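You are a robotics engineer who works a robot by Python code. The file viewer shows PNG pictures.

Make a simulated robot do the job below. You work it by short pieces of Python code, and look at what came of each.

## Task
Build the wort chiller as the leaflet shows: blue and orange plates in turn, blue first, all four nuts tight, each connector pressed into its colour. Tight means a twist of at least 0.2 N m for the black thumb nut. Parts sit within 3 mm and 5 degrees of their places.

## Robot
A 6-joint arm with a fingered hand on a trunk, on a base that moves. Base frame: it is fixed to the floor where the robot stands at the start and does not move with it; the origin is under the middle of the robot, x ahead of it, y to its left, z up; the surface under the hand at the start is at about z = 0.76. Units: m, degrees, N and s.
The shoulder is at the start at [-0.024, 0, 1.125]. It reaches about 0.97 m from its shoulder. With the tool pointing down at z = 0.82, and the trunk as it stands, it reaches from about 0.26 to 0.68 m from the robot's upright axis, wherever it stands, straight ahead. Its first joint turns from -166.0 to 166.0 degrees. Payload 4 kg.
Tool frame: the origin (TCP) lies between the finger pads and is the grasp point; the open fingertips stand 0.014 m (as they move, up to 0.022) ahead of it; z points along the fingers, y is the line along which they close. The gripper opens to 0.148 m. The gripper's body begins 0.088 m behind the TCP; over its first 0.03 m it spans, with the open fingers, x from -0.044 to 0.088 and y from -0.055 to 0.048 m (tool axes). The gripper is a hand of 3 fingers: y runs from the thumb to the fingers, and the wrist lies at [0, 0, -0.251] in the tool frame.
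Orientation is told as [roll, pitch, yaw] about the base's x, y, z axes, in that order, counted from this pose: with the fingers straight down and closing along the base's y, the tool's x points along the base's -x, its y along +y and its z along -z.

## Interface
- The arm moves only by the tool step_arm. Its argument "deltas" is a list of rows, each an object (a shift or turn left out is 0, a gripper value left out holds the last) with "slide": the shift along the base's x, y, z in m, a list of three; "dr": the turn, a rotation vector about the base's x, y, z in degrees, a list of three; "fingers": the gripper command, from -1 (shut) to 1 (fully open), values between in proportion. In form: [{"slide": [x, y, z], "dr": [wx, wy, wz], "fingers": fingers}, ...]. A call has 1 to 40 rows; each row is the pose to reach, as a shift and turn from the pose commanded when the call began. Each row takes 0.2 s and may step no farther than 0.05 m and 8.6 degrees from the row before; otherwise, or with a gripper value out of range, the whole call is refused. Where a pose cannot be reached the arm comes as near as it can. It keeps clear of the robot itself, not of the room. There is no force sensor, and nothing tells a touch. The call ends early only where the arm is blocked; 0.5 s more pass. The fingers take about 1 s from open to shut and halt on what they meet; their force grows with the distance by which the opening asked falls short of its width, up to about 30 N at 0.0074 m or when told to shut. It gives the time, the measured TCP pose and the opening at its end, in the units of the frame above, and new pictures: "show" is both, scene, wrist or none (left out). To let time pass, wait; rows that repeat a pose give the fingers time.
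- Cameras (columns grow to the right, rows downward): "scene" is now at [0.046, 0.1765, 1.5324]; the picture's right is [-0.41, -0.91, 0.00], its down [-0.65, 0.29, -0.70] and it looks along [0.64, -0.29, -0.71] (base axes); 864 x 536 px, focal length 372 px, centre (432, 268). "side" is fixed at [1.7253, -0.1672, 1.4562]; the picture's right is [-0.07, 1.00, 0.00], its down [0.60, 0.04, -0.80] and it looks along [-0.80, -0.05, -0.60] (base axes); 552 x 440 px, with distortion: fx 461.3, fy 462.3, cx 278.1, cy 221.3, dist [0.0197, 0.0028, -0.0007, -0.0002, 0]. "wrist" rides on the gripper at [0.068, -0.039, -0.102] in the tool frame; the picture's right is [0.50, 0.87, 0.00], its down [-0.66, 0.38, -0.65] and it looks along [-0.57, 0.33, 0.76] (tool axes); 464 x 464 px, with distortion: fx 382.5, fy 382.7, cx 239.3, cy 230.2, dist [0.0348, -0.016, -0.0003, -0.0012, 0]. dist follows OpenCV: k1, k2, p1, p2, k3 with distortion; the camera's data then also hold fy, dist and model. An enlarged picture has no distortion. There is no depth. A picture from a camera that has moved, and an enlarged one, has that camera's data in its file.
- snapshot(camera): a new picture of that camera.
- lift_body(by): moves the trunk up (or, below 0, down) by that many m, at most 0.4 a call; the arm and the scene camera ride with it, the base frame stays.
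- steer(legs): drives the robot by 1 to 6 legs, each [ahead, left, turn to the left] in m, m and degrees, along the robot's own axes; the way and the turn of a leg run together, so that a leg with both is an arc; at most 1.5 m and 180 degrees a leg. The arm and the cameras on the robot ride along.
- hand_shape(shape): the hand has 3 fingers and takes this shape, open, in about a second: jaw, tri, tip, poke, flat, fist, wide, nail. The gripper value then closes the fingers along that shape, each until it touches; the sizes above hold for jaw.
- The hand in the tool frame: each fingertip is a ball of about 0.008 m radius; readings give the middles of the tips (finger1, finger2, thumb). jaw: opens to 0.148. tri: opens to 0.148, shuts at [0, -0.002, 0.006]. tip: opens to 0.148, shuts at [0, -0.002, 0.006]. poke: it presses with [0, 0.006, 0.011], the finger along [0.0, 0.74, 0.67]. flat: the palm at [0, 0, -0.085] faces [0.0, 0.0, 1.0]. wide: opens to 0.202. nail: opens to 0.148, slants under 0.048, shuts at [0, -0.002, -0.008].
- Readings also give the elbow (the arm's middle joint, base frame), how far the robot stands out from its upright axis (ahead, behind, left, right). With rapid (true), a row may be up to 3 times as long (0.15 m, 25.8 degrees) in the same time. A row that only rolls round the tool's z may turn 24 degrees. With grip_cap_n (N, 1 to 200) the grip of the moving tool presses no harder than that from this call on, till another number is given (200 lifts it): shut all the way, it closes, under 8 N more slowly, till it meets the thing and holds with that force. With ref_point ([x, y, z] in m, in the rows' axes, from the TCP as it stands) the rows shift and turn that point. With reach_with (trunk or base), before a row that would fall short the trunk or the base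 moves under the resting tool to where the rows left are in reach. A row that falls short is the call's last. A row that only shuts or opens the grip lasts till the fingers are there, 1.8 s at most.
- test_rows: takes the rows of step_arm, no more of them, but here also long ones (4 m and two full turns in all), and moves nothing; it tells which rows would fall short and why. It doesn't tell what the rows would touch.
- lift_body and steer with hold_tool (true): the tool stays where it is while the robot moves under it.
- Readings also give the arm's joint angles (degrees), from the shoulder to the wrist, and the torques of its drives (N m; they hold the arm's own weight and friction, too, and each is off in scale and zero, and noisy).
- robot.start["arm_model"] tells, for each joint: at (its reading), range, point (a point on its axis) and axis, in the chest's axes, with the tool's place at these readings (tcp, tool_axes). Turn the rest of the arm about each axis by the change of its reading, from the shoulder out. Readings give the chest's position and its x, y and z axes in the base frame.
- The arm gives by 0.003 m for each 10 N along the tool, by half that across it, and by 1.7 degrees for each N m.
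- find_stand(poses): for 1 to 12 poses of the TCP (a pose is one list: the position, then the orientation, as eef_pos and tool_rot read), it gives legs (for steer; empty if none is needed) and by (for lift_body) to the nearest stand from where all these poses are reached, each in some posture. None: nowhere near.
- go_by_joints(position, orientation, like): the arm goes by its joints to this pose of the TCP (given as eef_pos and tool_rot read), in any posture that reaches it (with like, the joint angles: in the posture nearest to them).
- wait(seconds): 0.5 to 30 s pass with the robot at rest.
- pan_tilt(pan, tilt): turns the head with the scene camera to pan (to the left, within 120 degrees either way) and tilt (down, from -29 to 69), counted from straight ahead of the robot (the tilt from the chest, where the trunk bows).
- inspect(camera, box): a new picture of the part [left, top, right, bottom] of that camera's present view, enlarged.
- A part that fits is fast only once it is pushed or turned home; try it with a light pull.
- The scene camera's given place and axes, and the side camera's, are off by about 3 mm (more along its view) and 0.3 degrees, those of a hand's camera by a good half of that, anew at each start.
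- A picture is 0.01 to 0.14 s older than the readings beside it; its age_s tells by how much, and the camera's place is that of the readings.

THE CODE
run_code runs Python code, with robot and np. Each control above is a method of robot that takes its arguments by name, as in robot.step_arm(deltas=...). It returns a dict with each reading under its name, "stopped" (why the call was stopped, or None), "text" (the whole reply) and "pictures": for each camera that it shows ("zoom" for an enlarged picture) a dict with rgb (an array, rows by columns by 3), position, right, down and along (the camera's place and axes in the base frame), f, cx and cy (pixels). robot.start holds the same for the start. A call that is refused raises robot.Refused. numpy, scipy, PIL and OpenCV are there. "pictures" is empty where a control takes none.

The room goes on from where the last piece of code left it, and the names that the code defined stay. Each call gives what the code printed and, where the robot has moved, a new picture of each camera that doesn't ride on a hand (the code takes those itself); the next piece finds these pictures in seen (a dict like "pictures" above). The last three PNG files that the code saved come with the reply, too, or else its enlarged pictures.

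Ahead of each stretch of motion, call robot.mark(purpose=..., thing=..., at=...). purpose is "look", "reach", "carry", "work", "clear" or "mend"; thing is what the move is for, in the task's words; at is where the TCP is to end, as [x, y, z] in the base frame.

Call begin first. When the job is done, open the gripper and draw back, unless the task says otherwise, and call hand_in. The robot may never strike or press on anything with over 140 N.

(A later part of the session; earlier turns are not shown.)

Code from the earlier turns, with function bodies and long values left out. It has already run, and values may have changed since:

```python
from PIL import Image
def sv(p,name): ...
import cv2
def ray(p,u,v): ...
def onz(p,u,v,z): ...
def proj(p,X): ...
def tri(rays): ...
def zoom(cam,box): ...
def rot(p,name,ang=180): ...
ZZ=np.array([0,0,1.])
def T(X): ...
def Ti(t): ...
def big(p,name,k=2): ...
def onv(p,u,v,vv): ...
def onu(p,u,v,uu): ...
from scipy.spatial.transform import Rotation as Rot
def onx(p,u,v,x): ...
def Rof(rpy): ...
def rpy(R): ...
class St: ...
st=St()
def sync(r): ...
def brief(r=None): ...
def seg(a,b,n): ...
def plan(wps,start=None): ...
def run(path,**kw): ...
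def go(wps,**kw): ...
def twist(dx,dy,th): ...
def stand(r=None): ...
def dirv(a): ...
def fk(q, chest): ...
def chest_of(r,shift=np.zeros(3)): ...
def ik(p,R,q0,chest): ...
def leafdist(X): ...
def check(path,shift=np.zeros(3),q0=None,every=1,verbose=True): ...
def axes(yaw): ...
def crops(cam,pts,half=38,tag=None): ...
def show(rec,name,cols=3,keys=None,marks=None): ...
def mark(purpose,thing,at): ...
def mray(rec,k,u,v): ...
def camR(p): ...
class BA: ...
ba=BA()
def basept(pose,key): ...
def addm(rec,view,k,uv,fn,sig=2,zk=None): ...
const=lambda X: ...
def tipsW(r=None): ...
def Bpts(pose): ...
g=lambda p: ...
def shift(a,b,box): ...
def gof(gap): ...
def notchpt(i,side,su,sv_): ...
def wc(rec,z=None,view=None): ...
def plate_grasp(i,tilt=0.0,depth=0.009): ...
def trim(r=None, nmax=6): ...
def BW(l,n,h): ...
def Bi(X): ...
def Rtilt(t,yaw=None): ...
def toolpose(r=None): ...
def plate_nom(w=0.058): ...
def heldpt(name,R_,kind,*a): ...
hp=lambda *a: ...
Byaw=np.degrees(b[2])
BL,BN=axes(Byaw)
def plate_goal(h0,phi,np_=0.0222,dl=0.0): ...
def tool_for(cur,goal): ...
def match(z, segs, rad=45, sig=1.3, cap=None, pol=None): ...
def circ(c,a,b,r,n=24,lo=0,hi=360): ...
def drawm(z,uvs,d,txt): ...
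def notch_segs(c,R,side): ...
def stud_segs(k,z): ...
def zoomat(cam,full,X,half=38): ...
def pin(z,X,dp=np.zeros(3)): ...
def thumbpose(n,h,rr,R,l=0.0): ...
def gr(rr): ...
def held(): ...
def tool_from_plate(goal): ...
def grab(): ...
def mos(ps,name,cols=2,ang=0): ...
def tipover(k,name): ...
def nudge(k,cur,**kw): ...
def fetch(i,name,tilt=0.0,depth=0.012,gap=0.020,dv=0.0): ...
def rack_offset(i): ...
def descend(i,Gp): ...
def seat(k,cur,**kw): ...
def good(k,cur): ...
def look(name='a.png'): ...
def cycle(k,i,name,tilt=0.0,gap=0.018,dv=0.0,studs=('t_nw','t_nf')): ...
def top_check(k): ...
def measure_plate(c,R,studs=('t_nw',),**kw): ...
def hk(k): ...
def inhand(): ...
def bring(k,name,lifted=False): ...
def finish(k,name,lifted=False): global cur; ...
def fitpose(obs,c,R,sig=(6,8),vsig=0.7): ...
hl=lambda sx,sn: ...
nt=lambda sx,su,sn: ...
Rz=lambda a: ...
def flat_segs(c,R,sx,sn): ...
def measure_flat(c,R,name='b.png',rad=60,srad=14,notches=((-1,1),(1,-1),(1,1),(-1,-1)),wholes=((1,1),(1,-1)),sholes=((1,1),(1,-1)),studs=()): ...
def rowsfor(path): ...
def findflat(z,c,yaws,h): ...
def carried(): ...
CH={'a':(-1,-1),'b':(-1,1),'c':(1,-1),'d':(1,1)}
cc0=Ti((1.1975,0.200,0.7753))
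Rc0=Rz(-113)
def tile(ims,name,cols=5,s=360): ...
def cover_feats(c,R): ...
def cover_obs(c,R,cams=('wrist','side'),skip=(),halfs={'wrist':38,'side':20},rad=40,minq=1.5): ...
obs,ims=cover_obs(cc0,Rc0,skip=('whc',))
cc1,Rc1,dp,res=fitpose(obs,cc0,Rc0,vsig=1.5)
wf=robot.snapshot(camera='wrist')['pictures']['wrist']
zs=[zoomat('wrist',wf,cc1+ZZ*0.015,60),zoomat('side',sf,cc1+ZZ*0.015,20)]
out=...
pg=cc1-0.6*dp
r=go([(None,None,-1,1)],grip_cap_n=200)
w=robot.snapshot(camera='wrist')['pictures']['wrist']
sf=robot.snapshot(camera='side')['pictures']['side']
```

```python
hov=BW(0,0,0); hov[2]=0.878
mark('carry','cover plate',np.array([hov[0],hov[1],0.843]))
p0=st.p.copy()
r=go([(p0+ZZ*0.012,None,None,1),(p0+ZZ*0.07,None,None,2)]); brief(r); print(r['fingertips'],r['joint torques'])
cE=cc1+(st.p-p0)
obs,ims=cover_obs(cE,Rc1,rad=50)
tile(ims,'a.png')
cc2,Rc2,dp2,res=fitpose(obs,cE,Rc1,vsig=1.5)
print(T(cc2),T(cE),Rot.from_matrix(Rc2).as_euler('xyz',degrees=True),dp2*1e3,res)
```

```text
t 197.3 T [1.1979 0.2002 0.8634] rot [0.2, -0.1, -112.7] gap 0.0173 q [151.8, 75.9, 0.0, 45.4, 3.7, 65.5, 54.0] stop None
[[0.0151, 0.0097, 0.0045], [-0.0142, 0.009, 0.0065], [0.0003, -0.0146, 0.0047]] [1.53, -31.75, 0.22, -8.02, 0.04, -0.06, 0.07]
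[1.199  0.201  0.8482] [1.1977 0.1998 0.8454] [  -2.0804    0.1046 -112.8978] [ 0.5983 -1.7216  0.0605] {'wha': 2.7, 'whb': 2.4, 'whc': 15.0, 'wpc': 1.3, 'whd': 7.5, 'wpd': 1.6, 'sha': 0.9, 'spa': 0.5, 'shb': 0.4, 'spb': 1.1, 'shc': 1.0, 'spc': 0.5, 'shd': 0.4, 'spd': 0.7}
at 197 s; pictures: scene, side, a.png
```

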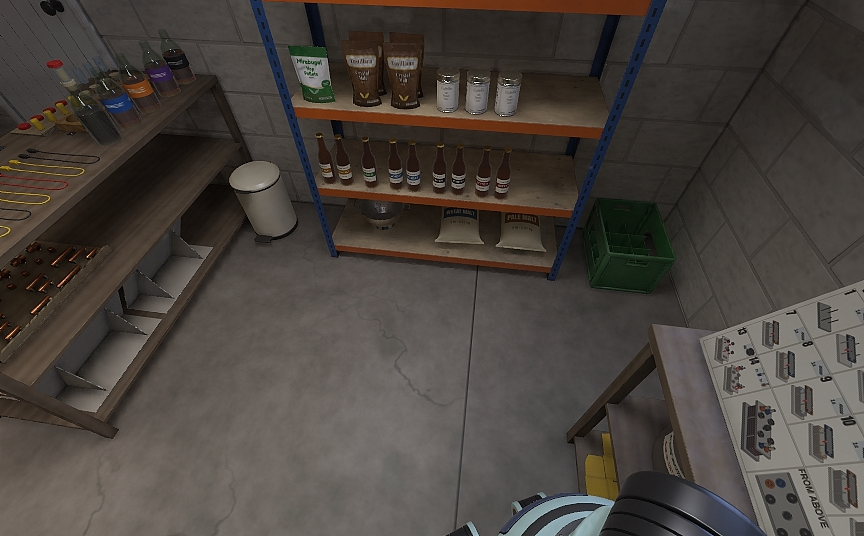

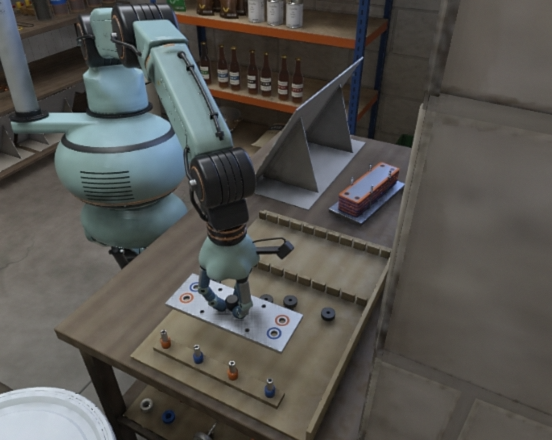

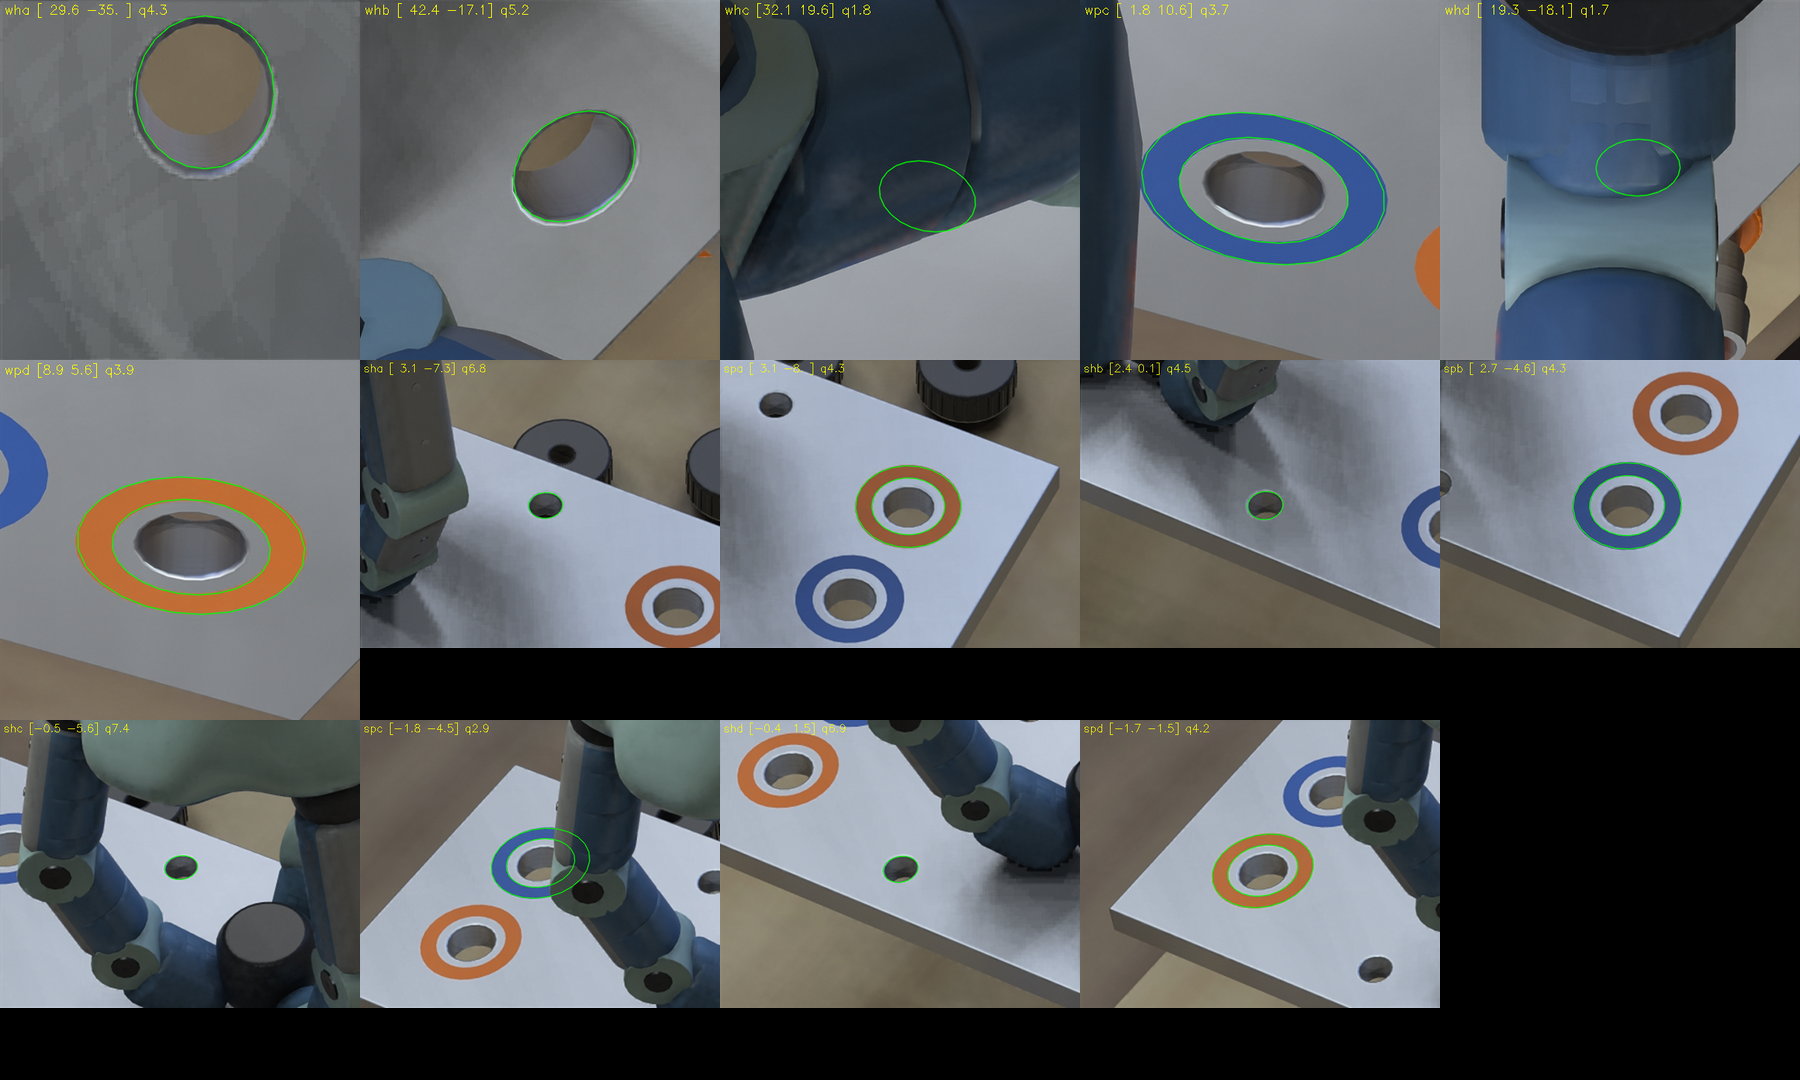

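```python
def cover_feats(c,R):
    F_={}
    for k,(sx,sn) in CH.items():
        F_['h'+k]=(np.array([sx*0.0451,sn*0.029,0]),[0.0044])
        F_['p'+k]=(np.array([sx*0.0883,sn*0.015,0]),[0.0087,0.0125])
    return F_
obs,ims=cover_obs(cc2,Rc2,skip=('whc','whd'),rad=50)
cc2,Rc2,dp2,res=fitpose(obs,cc2,Rc2,vsig=1.5)
print(T(cc2),Rot.from_matrix(Rc2).as_euler('xyz',degrees=True),dp2*1e3,res)
tile(ims[:5],'a.png')
pt,Rt=toolpose()
rel=(Rt.T@(cc2-dp2-pt),Rt.T@Rc2); print(rel[0]*1e3)
Rg=Rz(Byaw); cg=BW(0,0,0.067+0.008+0.010)
pT,RT=tool_for(carried(),(cg,Rg)); print(T(pT),rpy(RT))
def Rmid(a): return Rot.from_rotvec(Rot.from_matrix(RT@st.R.T).as_rotvec()*a).as_matrix()@st.R
path=plan([(Ti((1.16,0.215,0.885)),Rmid(0.1),None,0.045),(Ti((0.92,0.265,0.895)),Rmid(0.85),None,0.045),(pT+BL*0.04+ZZ*0.015,RT,None,0.045),(pT+BL*0.010+ZZ*0.004,RT,None,1),(pT+BL*0.003,RT,None,1),(pT,RT,None,1)])
check(path); print(len(path))
print(robot.test_rows(deltas=rowsfor(path))['text'])
```

```text
[1.1992 0.201  0.8485] [  -1.5704    0.2606 -112.9336] [ 1.0057 -1.6186  0.2132] {'wha': 0.3, 'whb': 0.3, 'wpc': 0.2, 'wpd': 0.3, 'sha': 0.7, 'spa': 0.6, 'shb': 0.8, 'spb': 0.5, 'shc': 0.5, 'spc': 0.4, 'shd': 0.9, 'spd': 0.4}
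[ 1.9885 -0.2881 15.0589]
[0.6444 0.2727 0.8742] [  1.7693  -0.3668 -35.3842]
0 [1.1785 0.2077 0.8732] [150.  74.  48.   4.  65.  52.] err 0.0000 forearm 0.304 hand 0.360
1 [1.16  0.215 0.885] [149.  71.  50.   4.  65.  49.] err 0.0000 forearm 0.299 hand 0.342
2 [1.13   0.2213 0.8862] [146.  69.  55.   5.  62.  44.] err 0.0000 forearm 0.285 hand 0.315
3 [1.1    0.2275 0.8875] [144.  67.  59.   5.  60.  39.] err 0.0000 forearm 0.269 hand 0.290
4 [1.07   0.2338 0.8888] [141.  65.  62.   5.  59.  34.] err 0.0000 forearm 0.252 hand 0.259
5 [1.04 0.24 0.89] [138.  64.  64.   6.  57.  29.] err 0.0000 forearm 0.234 hand 0.229
6 [1.01   0.2463 0.8912] [136.  63.  66.   6.  57.  25.] err 0.0000 forearm 0.216 hand 0.201
7 [0.98   0.2525 0.8925] [133.  62.  67.   6.  56.  20.] err 0.0000 forearm 0.198 hand 0.176
8 [0.95   0.2588 0.8938] [130.  61.  67.   6.  55.  15.] err 0.0000 forearm 0.182 hand 0.153
9 [0.92  0.265 0.895] [128.  60.  68.   7.  55.  10.] err 0.0000 forearm 0.167 hand 0.133
10 [0.8806 0.2648 0.894 ] [124.  59.  70.   7.  54.  12.] err 0.0000 forearm 0.147 hand 0.116
11 [0.8411 0.2647 0.8931] [121.  58.  71.   7.  54.  13.] err 0.0000 forearm 0.131 hand 0.108
12 [0.8017 0.2645 0.8921] [117.  58.  71.   7.  53.  14.] err 0.0000 forearm 0.120 hand 0.099
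13 [0.7623 0.2643 0.8912] [114.  58.  71.   8.  53.  16.] err 0.0000 forearm 0.116 hand 0.094
14 [0.7229 0.2642 0.8902] [110.  58.  69.   8.  54.  18.] err 0.0000 forearm 0.114 hand 0.094
15 [0.6834 0.264  0.8892] [107.  59.  67.   8.  55.  19.] err 0.0000 forearm 0.112 hand 0.094
16 [0.6542 0.2706 0.8782] [104.  61.  63.   8.  56.  22.] err 0.0000 forearm 0.105 hand 0.102
17 [0.6473 0.2721 0.8742] [103.  62.  62.   7.  57.  23.] err 0.0000 forearm 0.102 hand 0.104
18 [0.6444 0.2727 0.8742] [103.  62.  61.   7.  57.  23.] err 0.0000 forearm 0.102 hand 0.105
19
every row is in reach
fingertips at the last pose, as now bent (base frame): [[0.693, 0.016, 0.869], [0.716, -0.001, 0.868], [0.691, -0.013, 0.869]]
at 197 s; pictures: scene, side, a.png
```

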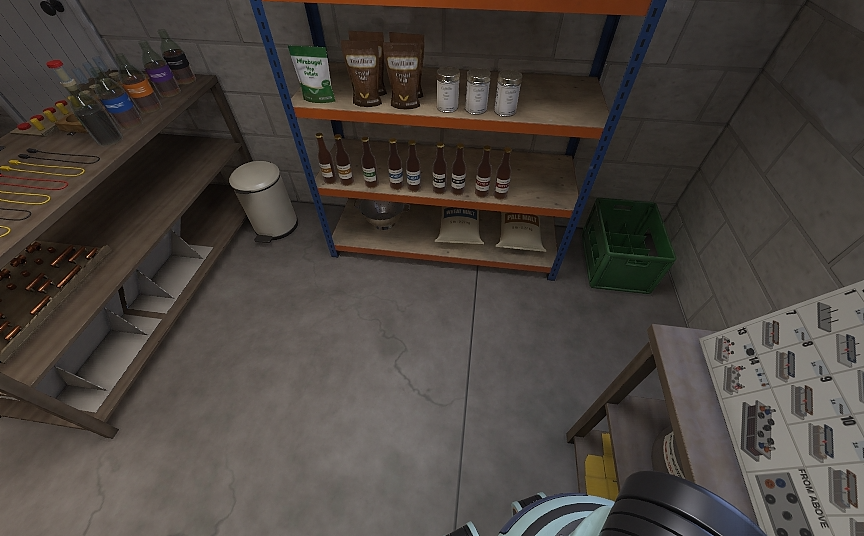

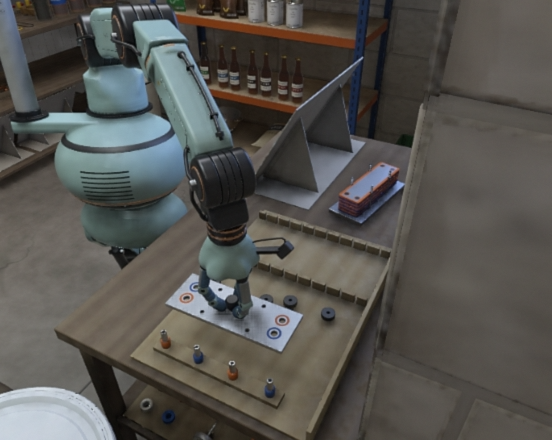

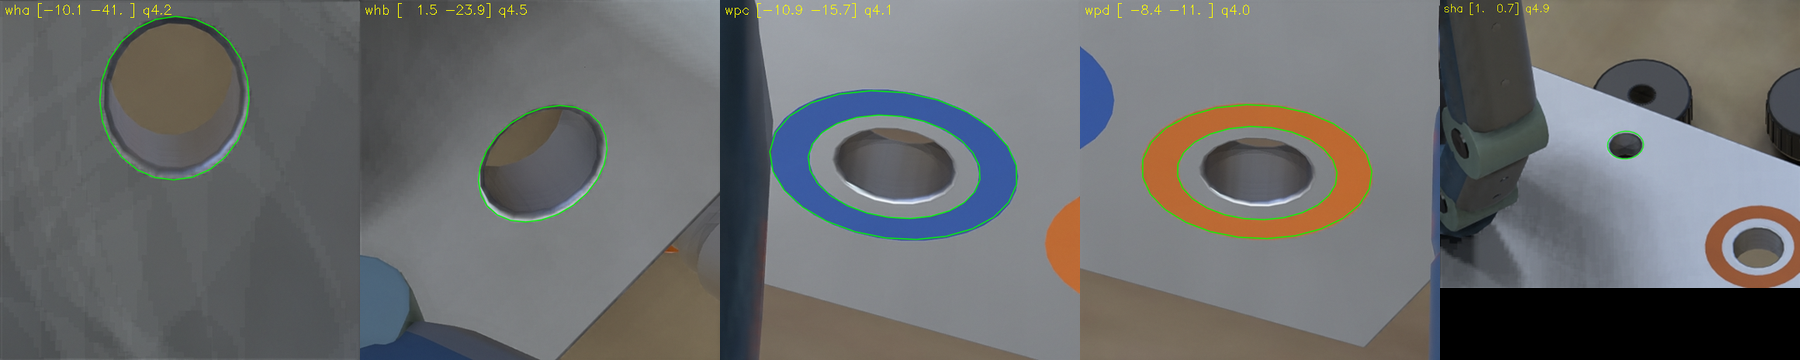

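```python
r=run(path); brief(r); print(r['fingertips'],r['joint torques'])
pt,Rt=toolpose(); cE,RE=pt+Rt@rel[0],Rt@rel[1]
obs,ims=cover_obs(cE,RE,skip=('whc','whd'),halfs={'wrist':38,'side':16},rad=50)
tile(ims,'a.png')
cc3,Rc3,dp3,res=fitpose(obs,cE,RE,vsig=1.0)
print(Bi(cE)*1e3,Bi(cc3)*1e3,Rot.from_matrix(Rz(Byaw).T@Rc3).as_euler('xyz',degrees=True),dp3*1e3,res)
look('b.png')
```

```text
t 201.5 T [0.6441 0.2721 0.8725] rot [1.8, -0.3, -35.7] gap 0.0177 q [103.2, 62.6, 0.0, 61.2, 7.6, 56.7, 23.1] stop None
[[0.0146, 0.0086, 0.0049], [-0.014, 0.0089, 0.0052], [0.0003, -0.0146, 0.0047]] [3.43, -29.18, 0.7, -7.11, 0.09, -0.11, 0.06]
[-0.1812 -0.6735 83.26  ] [-0.823   0.617  83.5777] [-0.0528 -0.0902  0.3404] [ 0.4063  0.8425 -0.369 ] {'wha': 0.3, 'whb': 0.3, 'wpc': 0.4, 'wpd': 0.7, 'sha': 8.2, 'spa': 0.8, 'shb': 0.8, 'spb': 0.3, 'shc': 0.8, 'spc': 0.6, 'shd': 0.2, 'spd': 0.0}
at 202 s; pictures: scene, side, a.png, b.png
```

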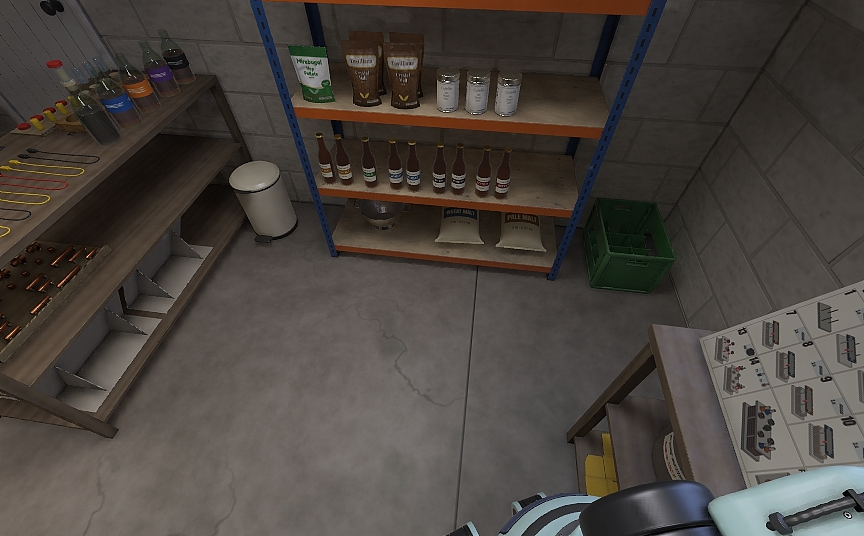

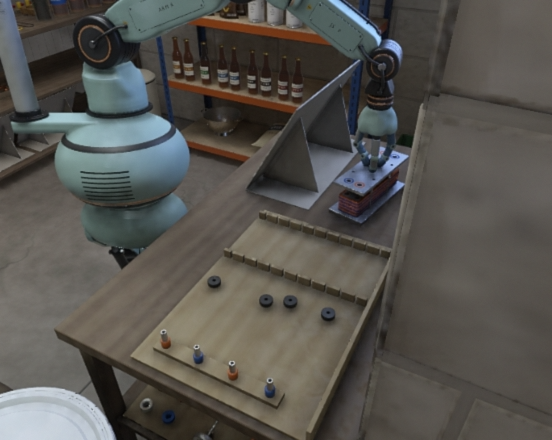

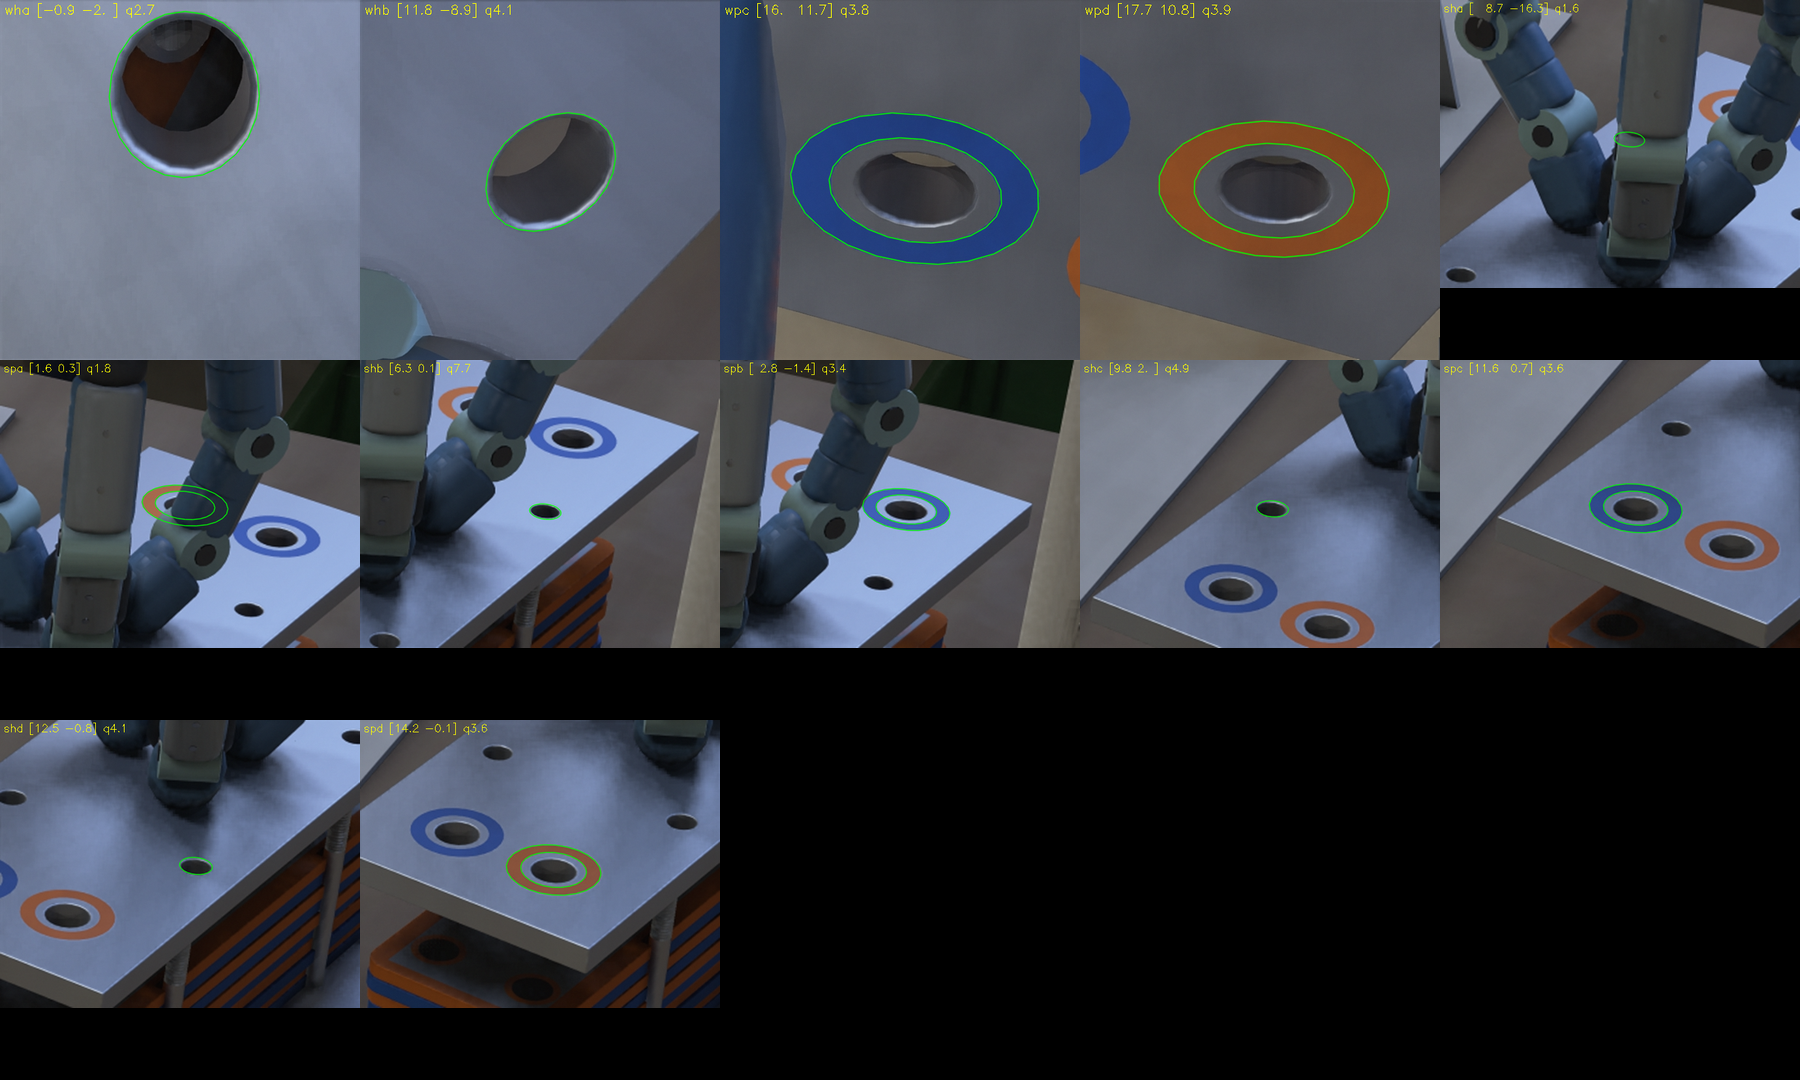

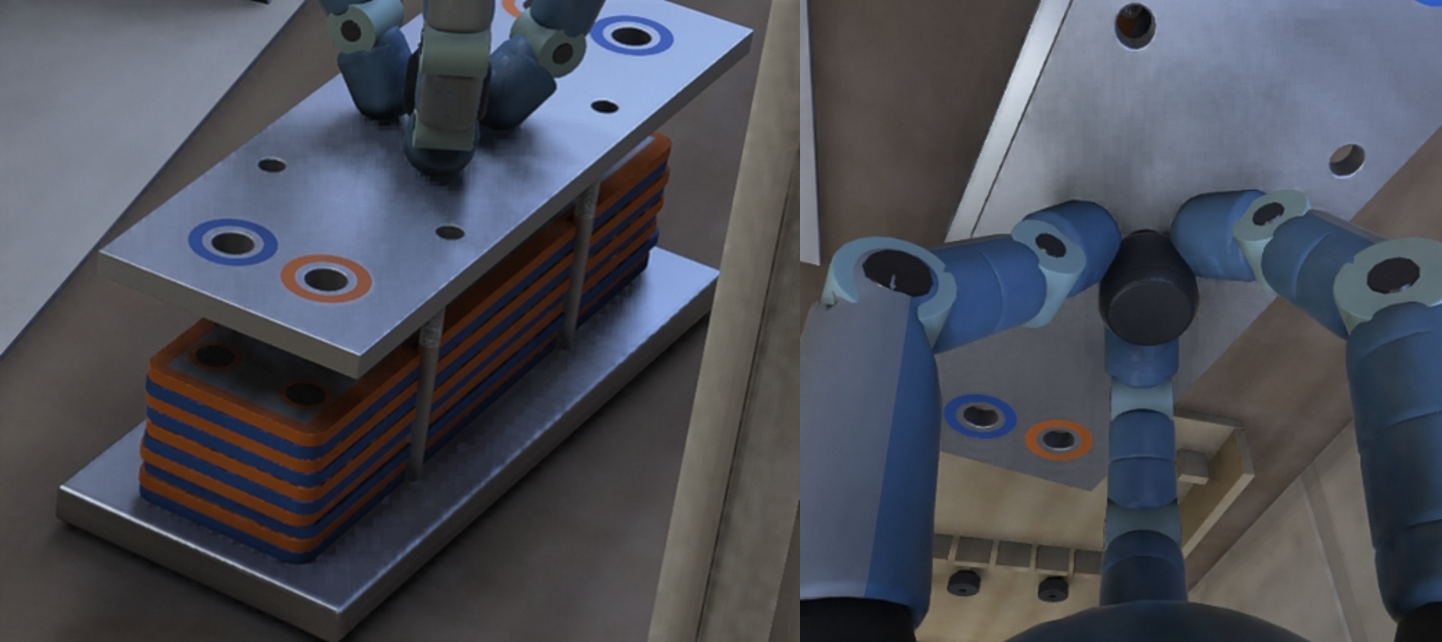

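```python
wf=robot.snapshot(camera='wrist')['pictures']['wrist']
t=basept('B0','t_nf')(ba.par); z=zoomat('wrist',wf,t+ZZ*0.008,30)
im=z['rgb'].copy()
im=(255*(im/255.)**0.6).astype(np.uint8); im0=im.copy()
for P_,r_,col in [(t-dp3,0.0014,(0,255,0)),(t-dp3-ZZ*0.0045,0.003,(0,255,0)),(cc3-dp3+Rc3@np.array([-0.0451,-0.029,0]),0.0044,(255,255,0)),(cc3-dp3+Rc3@np.array([-0.0451,-0.029,-0.008]),0.004,(255,255,0))]:
    uv=proj(z,circ(P_,BL,BN,r_)); cv2.polylines(im,[np.int32(np.round(uv*8))],False,col,1,cv2.LINE_AA,3)
tile([im0,im],'a.png',2,800)
```

```text
at 202 s; pictures: a.png
```

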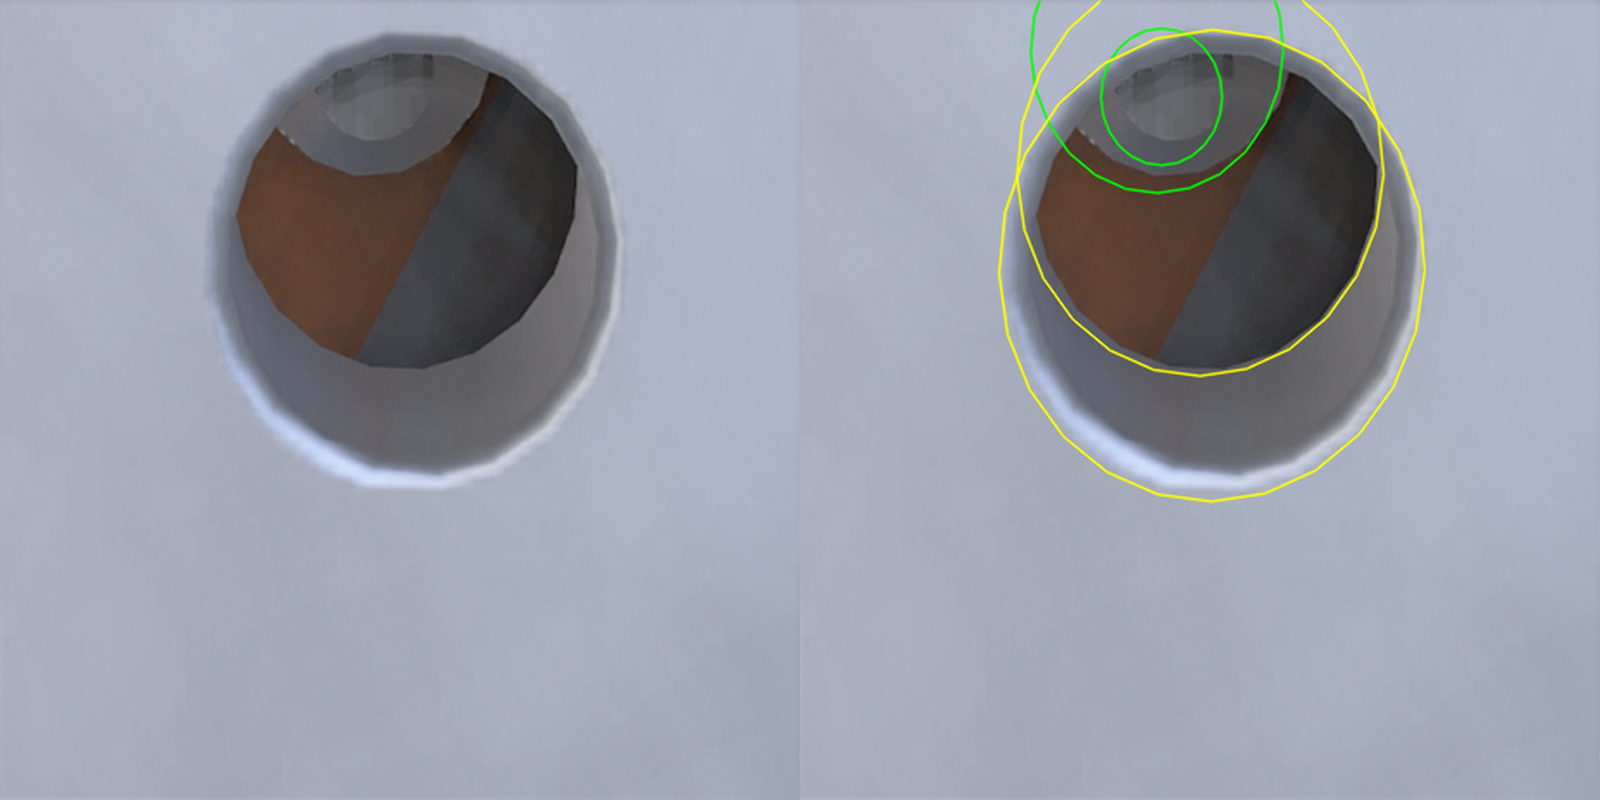

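```python
pT,RT=tool_for((cc3,Rc3),(BW(0,0,0.0531),Rz(Byaw)))
print(T(pT),rpy(RT))
r=go([(pT+ZZ*0.0245,RT,None,1),(pT+ZZ*0.0125,None,None,3)]); brief(r); print(r['fingertips'],r['joint torques'])
pt,Rt=toolpose(); cE,RE=pt+Rt@rel[0],Rt@rel[1]
obs,ims=cover_obs(cE,RE,skip=('whc','whd','sha'),halfs={'wrist':38,'side':16},rad=50)
cc4,Rc4,dp4,res=fitpose(obs,cE,RE,vsig=1.0)
print(Bi(cE)*1e3,Bi(cc4)*1e3,Rot.from_matrix(Rz(Byaw).T@Rc4).as_euler('xyz',degrees=True),dp4*1e3,res)
look('b.png')
```

```text
[0.6451 0.2719 0.8438] [  1.8219  -0.2765 -35.7249]
t 202.7 T [0.644  0.2717 0.855 ] rot [1.8, -0.3, -35.7] gap 0.0182 q [103.1, 64.2, 0.0, 61.1, 7.8, 55.2, 23.0] stop None
[[0.0146, 0.0086, 0.0049], [-0.0144, 0.0083, 0.0047], [0.0003, -0.0146, 0.0047]] [3.67, -29.33, 0.12, -7.25, -0.04, -0.35, 0.06]
[-0.1691 -1.0339 65.76  ] [ 1.1855  1.3647 65.7142] [ 0.0791 -0.5004 -0.0376] [ 0.3526  1.0229 -0.0749] {'wha': 0.9, 'whb': 1.1, 'wpc': 0.5, 'wpd': 0.6, 'spa': 0.7, 'shb': 0.3, 'spb': 0.9, 'shc': 0.9, 'spc': 0.5, 'shd': 0.2, 'spd': 0.5}
at 203 s; pictures: scene, side, b.png
```

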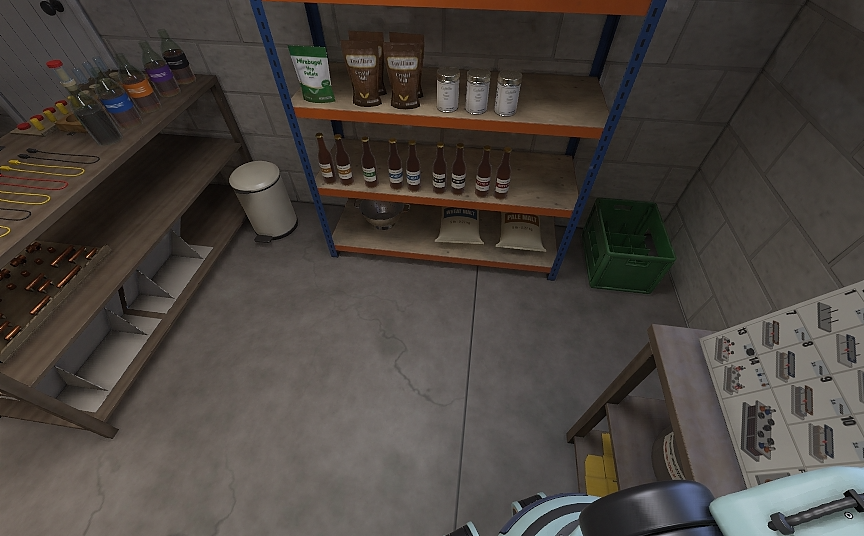

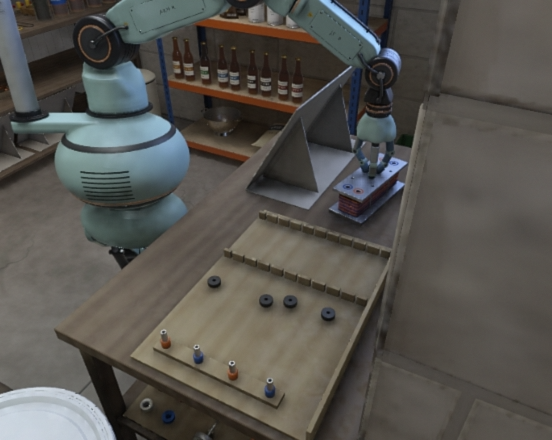

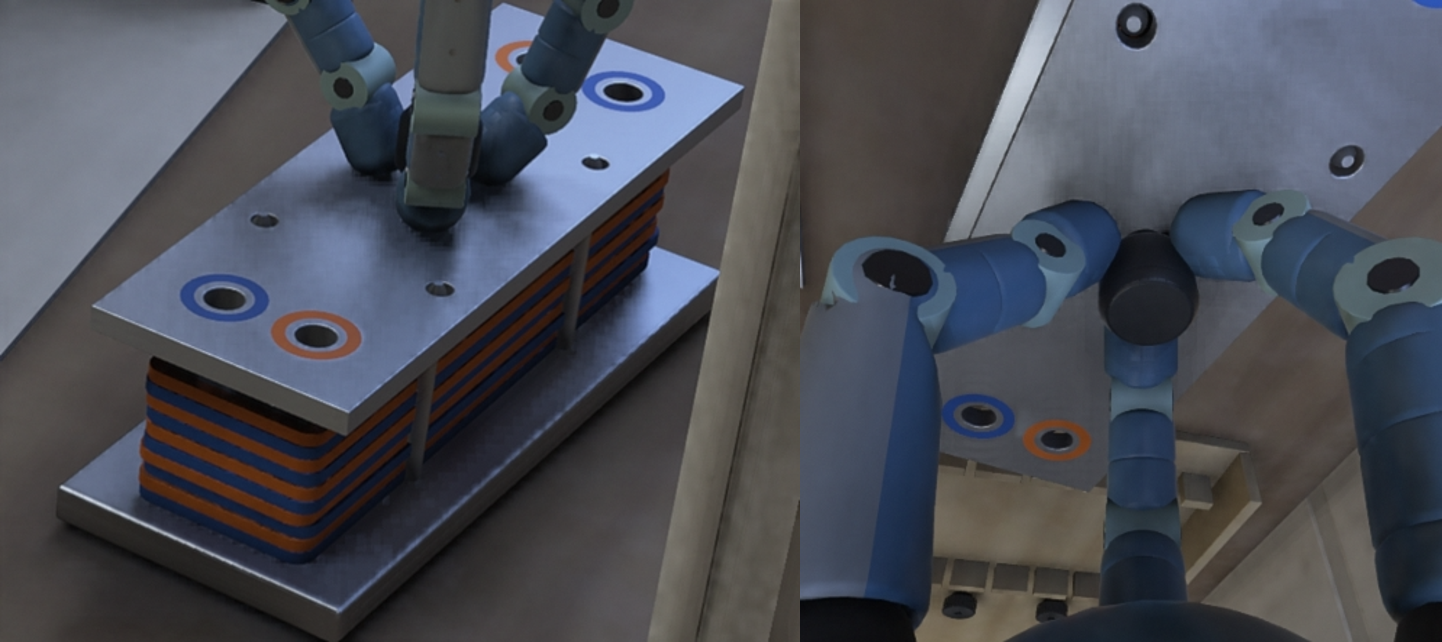

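```python
r=go([(pT-ZZ*0.0008-BL*0.0004-BN*0.0006,None,None,3)]); brief(r); print(r['fingertips'],r['joint torques'])
pt,Rt=toolpose(); cE,RE=pt+Rt@rel[0],Rt@rel[1]
obs,ims=cover_obs(cE,RE,skip=('whc','whd','sha','wha','whb','shb','shc','shd'),halfs={'wrist':38,'side':16},rad=50)
cc4,Rc4,dp4,res=fitpose(obs,cE,RE,vsig=1.0)
print(Bi(cE)*1e3,Bi(cc4)*1e3,Rot.from_matrix(Rz(Byaw).T@Rc4).as_euler('xyz',degrees=True),dp4*1e3,res)
look('b.png')
```

```text
t 203.8 T [0.6449 0.2716 0.8434] rot [1.8, -0.3, -35.7] gap 0.0182 q [102.9, 65.2, 0.0, 61.2, 7.9, 54.0, 22.9] stop None
[[0.0146, 0.0086, 0.0049], [-0.0138, 0.0093, 0.0053], [0.0003, -0.0146, 0.0047]] [3.34, -28.55, 0.59, -7.34, 0.02, -0.08, 0.03]
[ 0.6911 -1.0328 54.16  ] [ 0.0285  0.1915 53.4622] [ 0.3065 -0.058   0.5471] [ 0.0217 -0.5546 -0.0918] {'wpc': 0.2, 'wpd': 0.3, 'spa': 0.2, 'spb': 0.1, 'spc': 0.3, 'spd': 0.0}
at 204 s; pictures: scene, side, b.png
```

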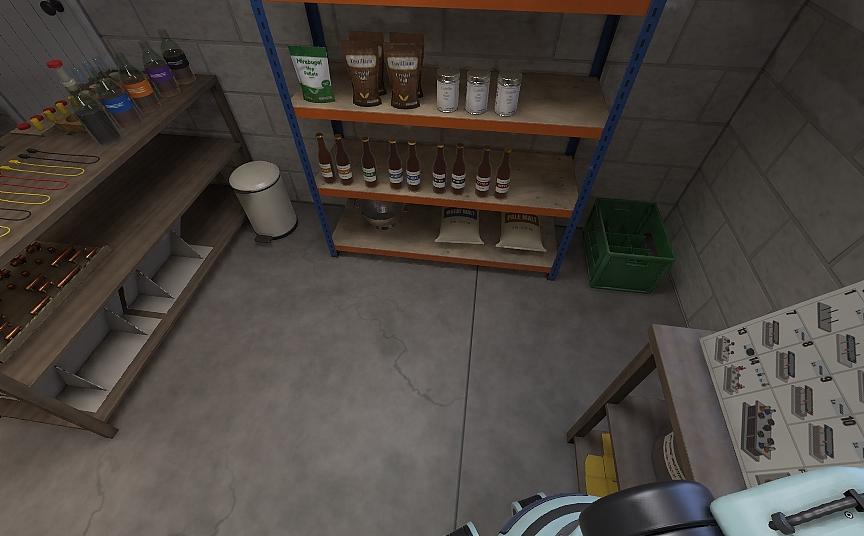

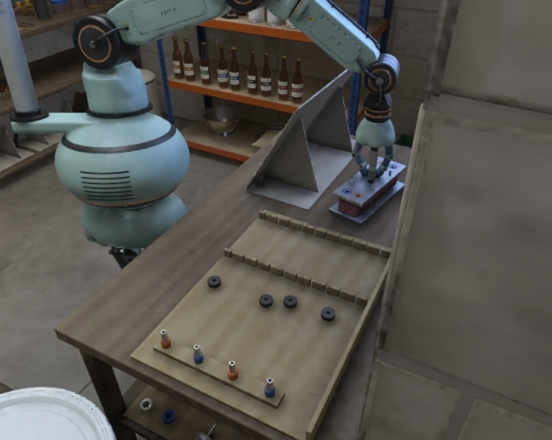

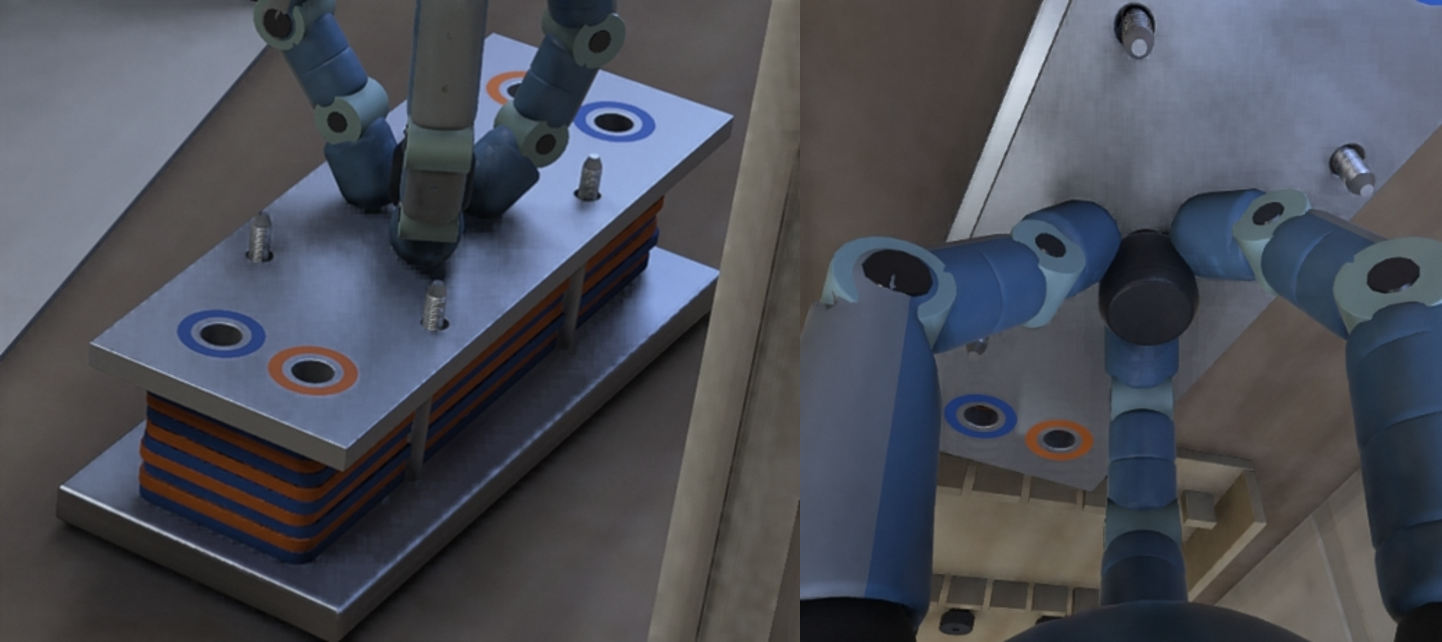

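```python
z1=zoom('scene',[700,320,800,410]); z2=zoom('scene',[725,385,864,536])
a=Image.fromarray(z1['rgb']).rotate(105,expand=True,resample=Image.BICUBIC); b=Image.fromarray(z2['rgb']).rotate(105,expand=True,resample=Image.BICUBIC)
tile([np.array(a),np.array(b)],'a.png',2,950)
```

```text
at 204 s; pictures: a.png
```

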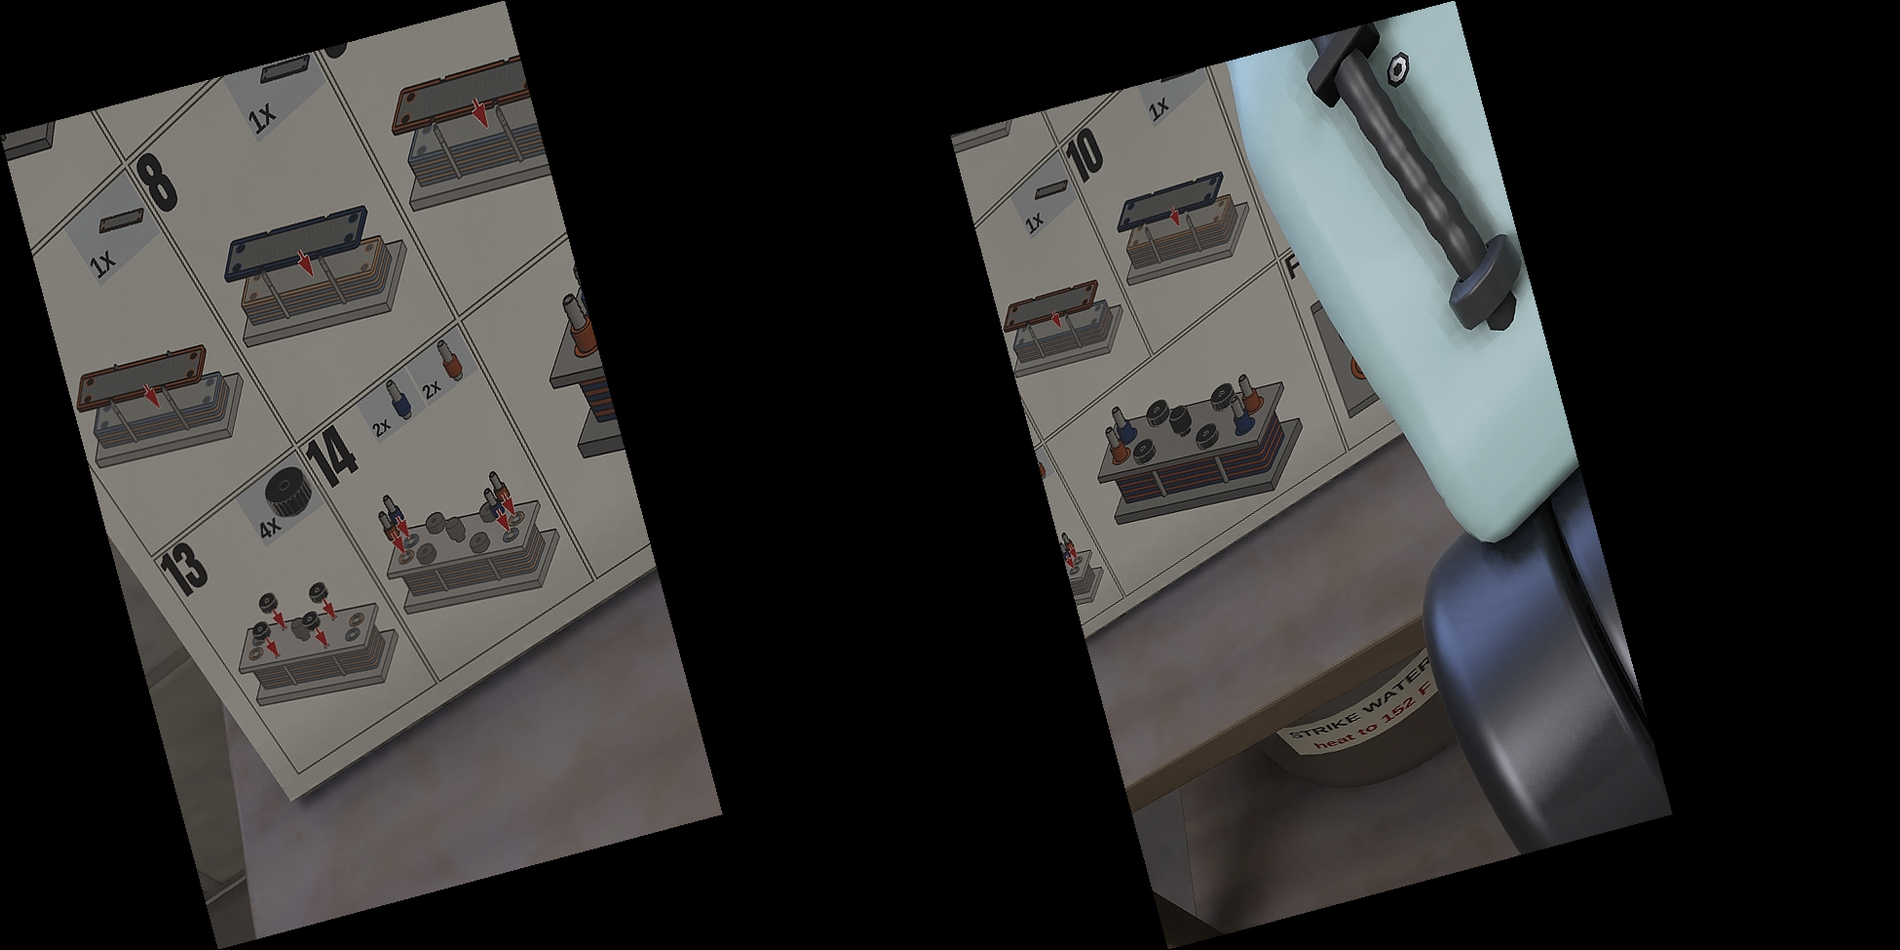

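```python
sf=robot.snapshot(camera='side')['pictures']['side']
pt,Rt=toolpose(); tp=tipsW(); ball=tp['f2']; er=-Rt[:,1]; ez=-Rt[:,2]
z=zoomat('side',sf,ball+er*0.012+ez*0.02,20)
im=cv2.resize((255*(z['rgb']/255.)**0.7).astype(np.uint8),None,fx=2.5,fy=2.5,interpolation=cv2.INTER_CUBIC)
for a in np.arange(-0.01,0.0401,0.01):
    uv=proj(z,[ball+er*a+ez*-0.01,ball+er*a+ez*0.06])*2.5+0.75; cv2.polylines(im,[np.int32(uv*8)],False,(0,255,0),1,cv2.LINE_AA,3); cv2.putText(im,'%d'%round(a*1e3),tuple(np.int32(uv[0])),0,0.6,(255,255,0),1)
for b in np.arange(-0.01,0.0601,0.01):
    uv=proj(z,[ball+er*-0.01+ez*b,ball+er*0.04+ez*b])*2.5+0.75; cv2.polylines(im,[np.int32(uv*8)],False,(0,255,0),1,cv2.LINE_AA,3); cv2.putText(im,'%d'%round(b*1e3),tuple(np.int32(uv[1]-[30,0])),0,0.6,(255,255,0),1)
Image.fromarray(im).save('a.png'); d=ball-z['position']; d/=np.linalg.norm(d); print(d@er,d@ez)
```

```text
0.41083329871300756 -0.4921467172960386
at 204 s; pictures: a.png
```

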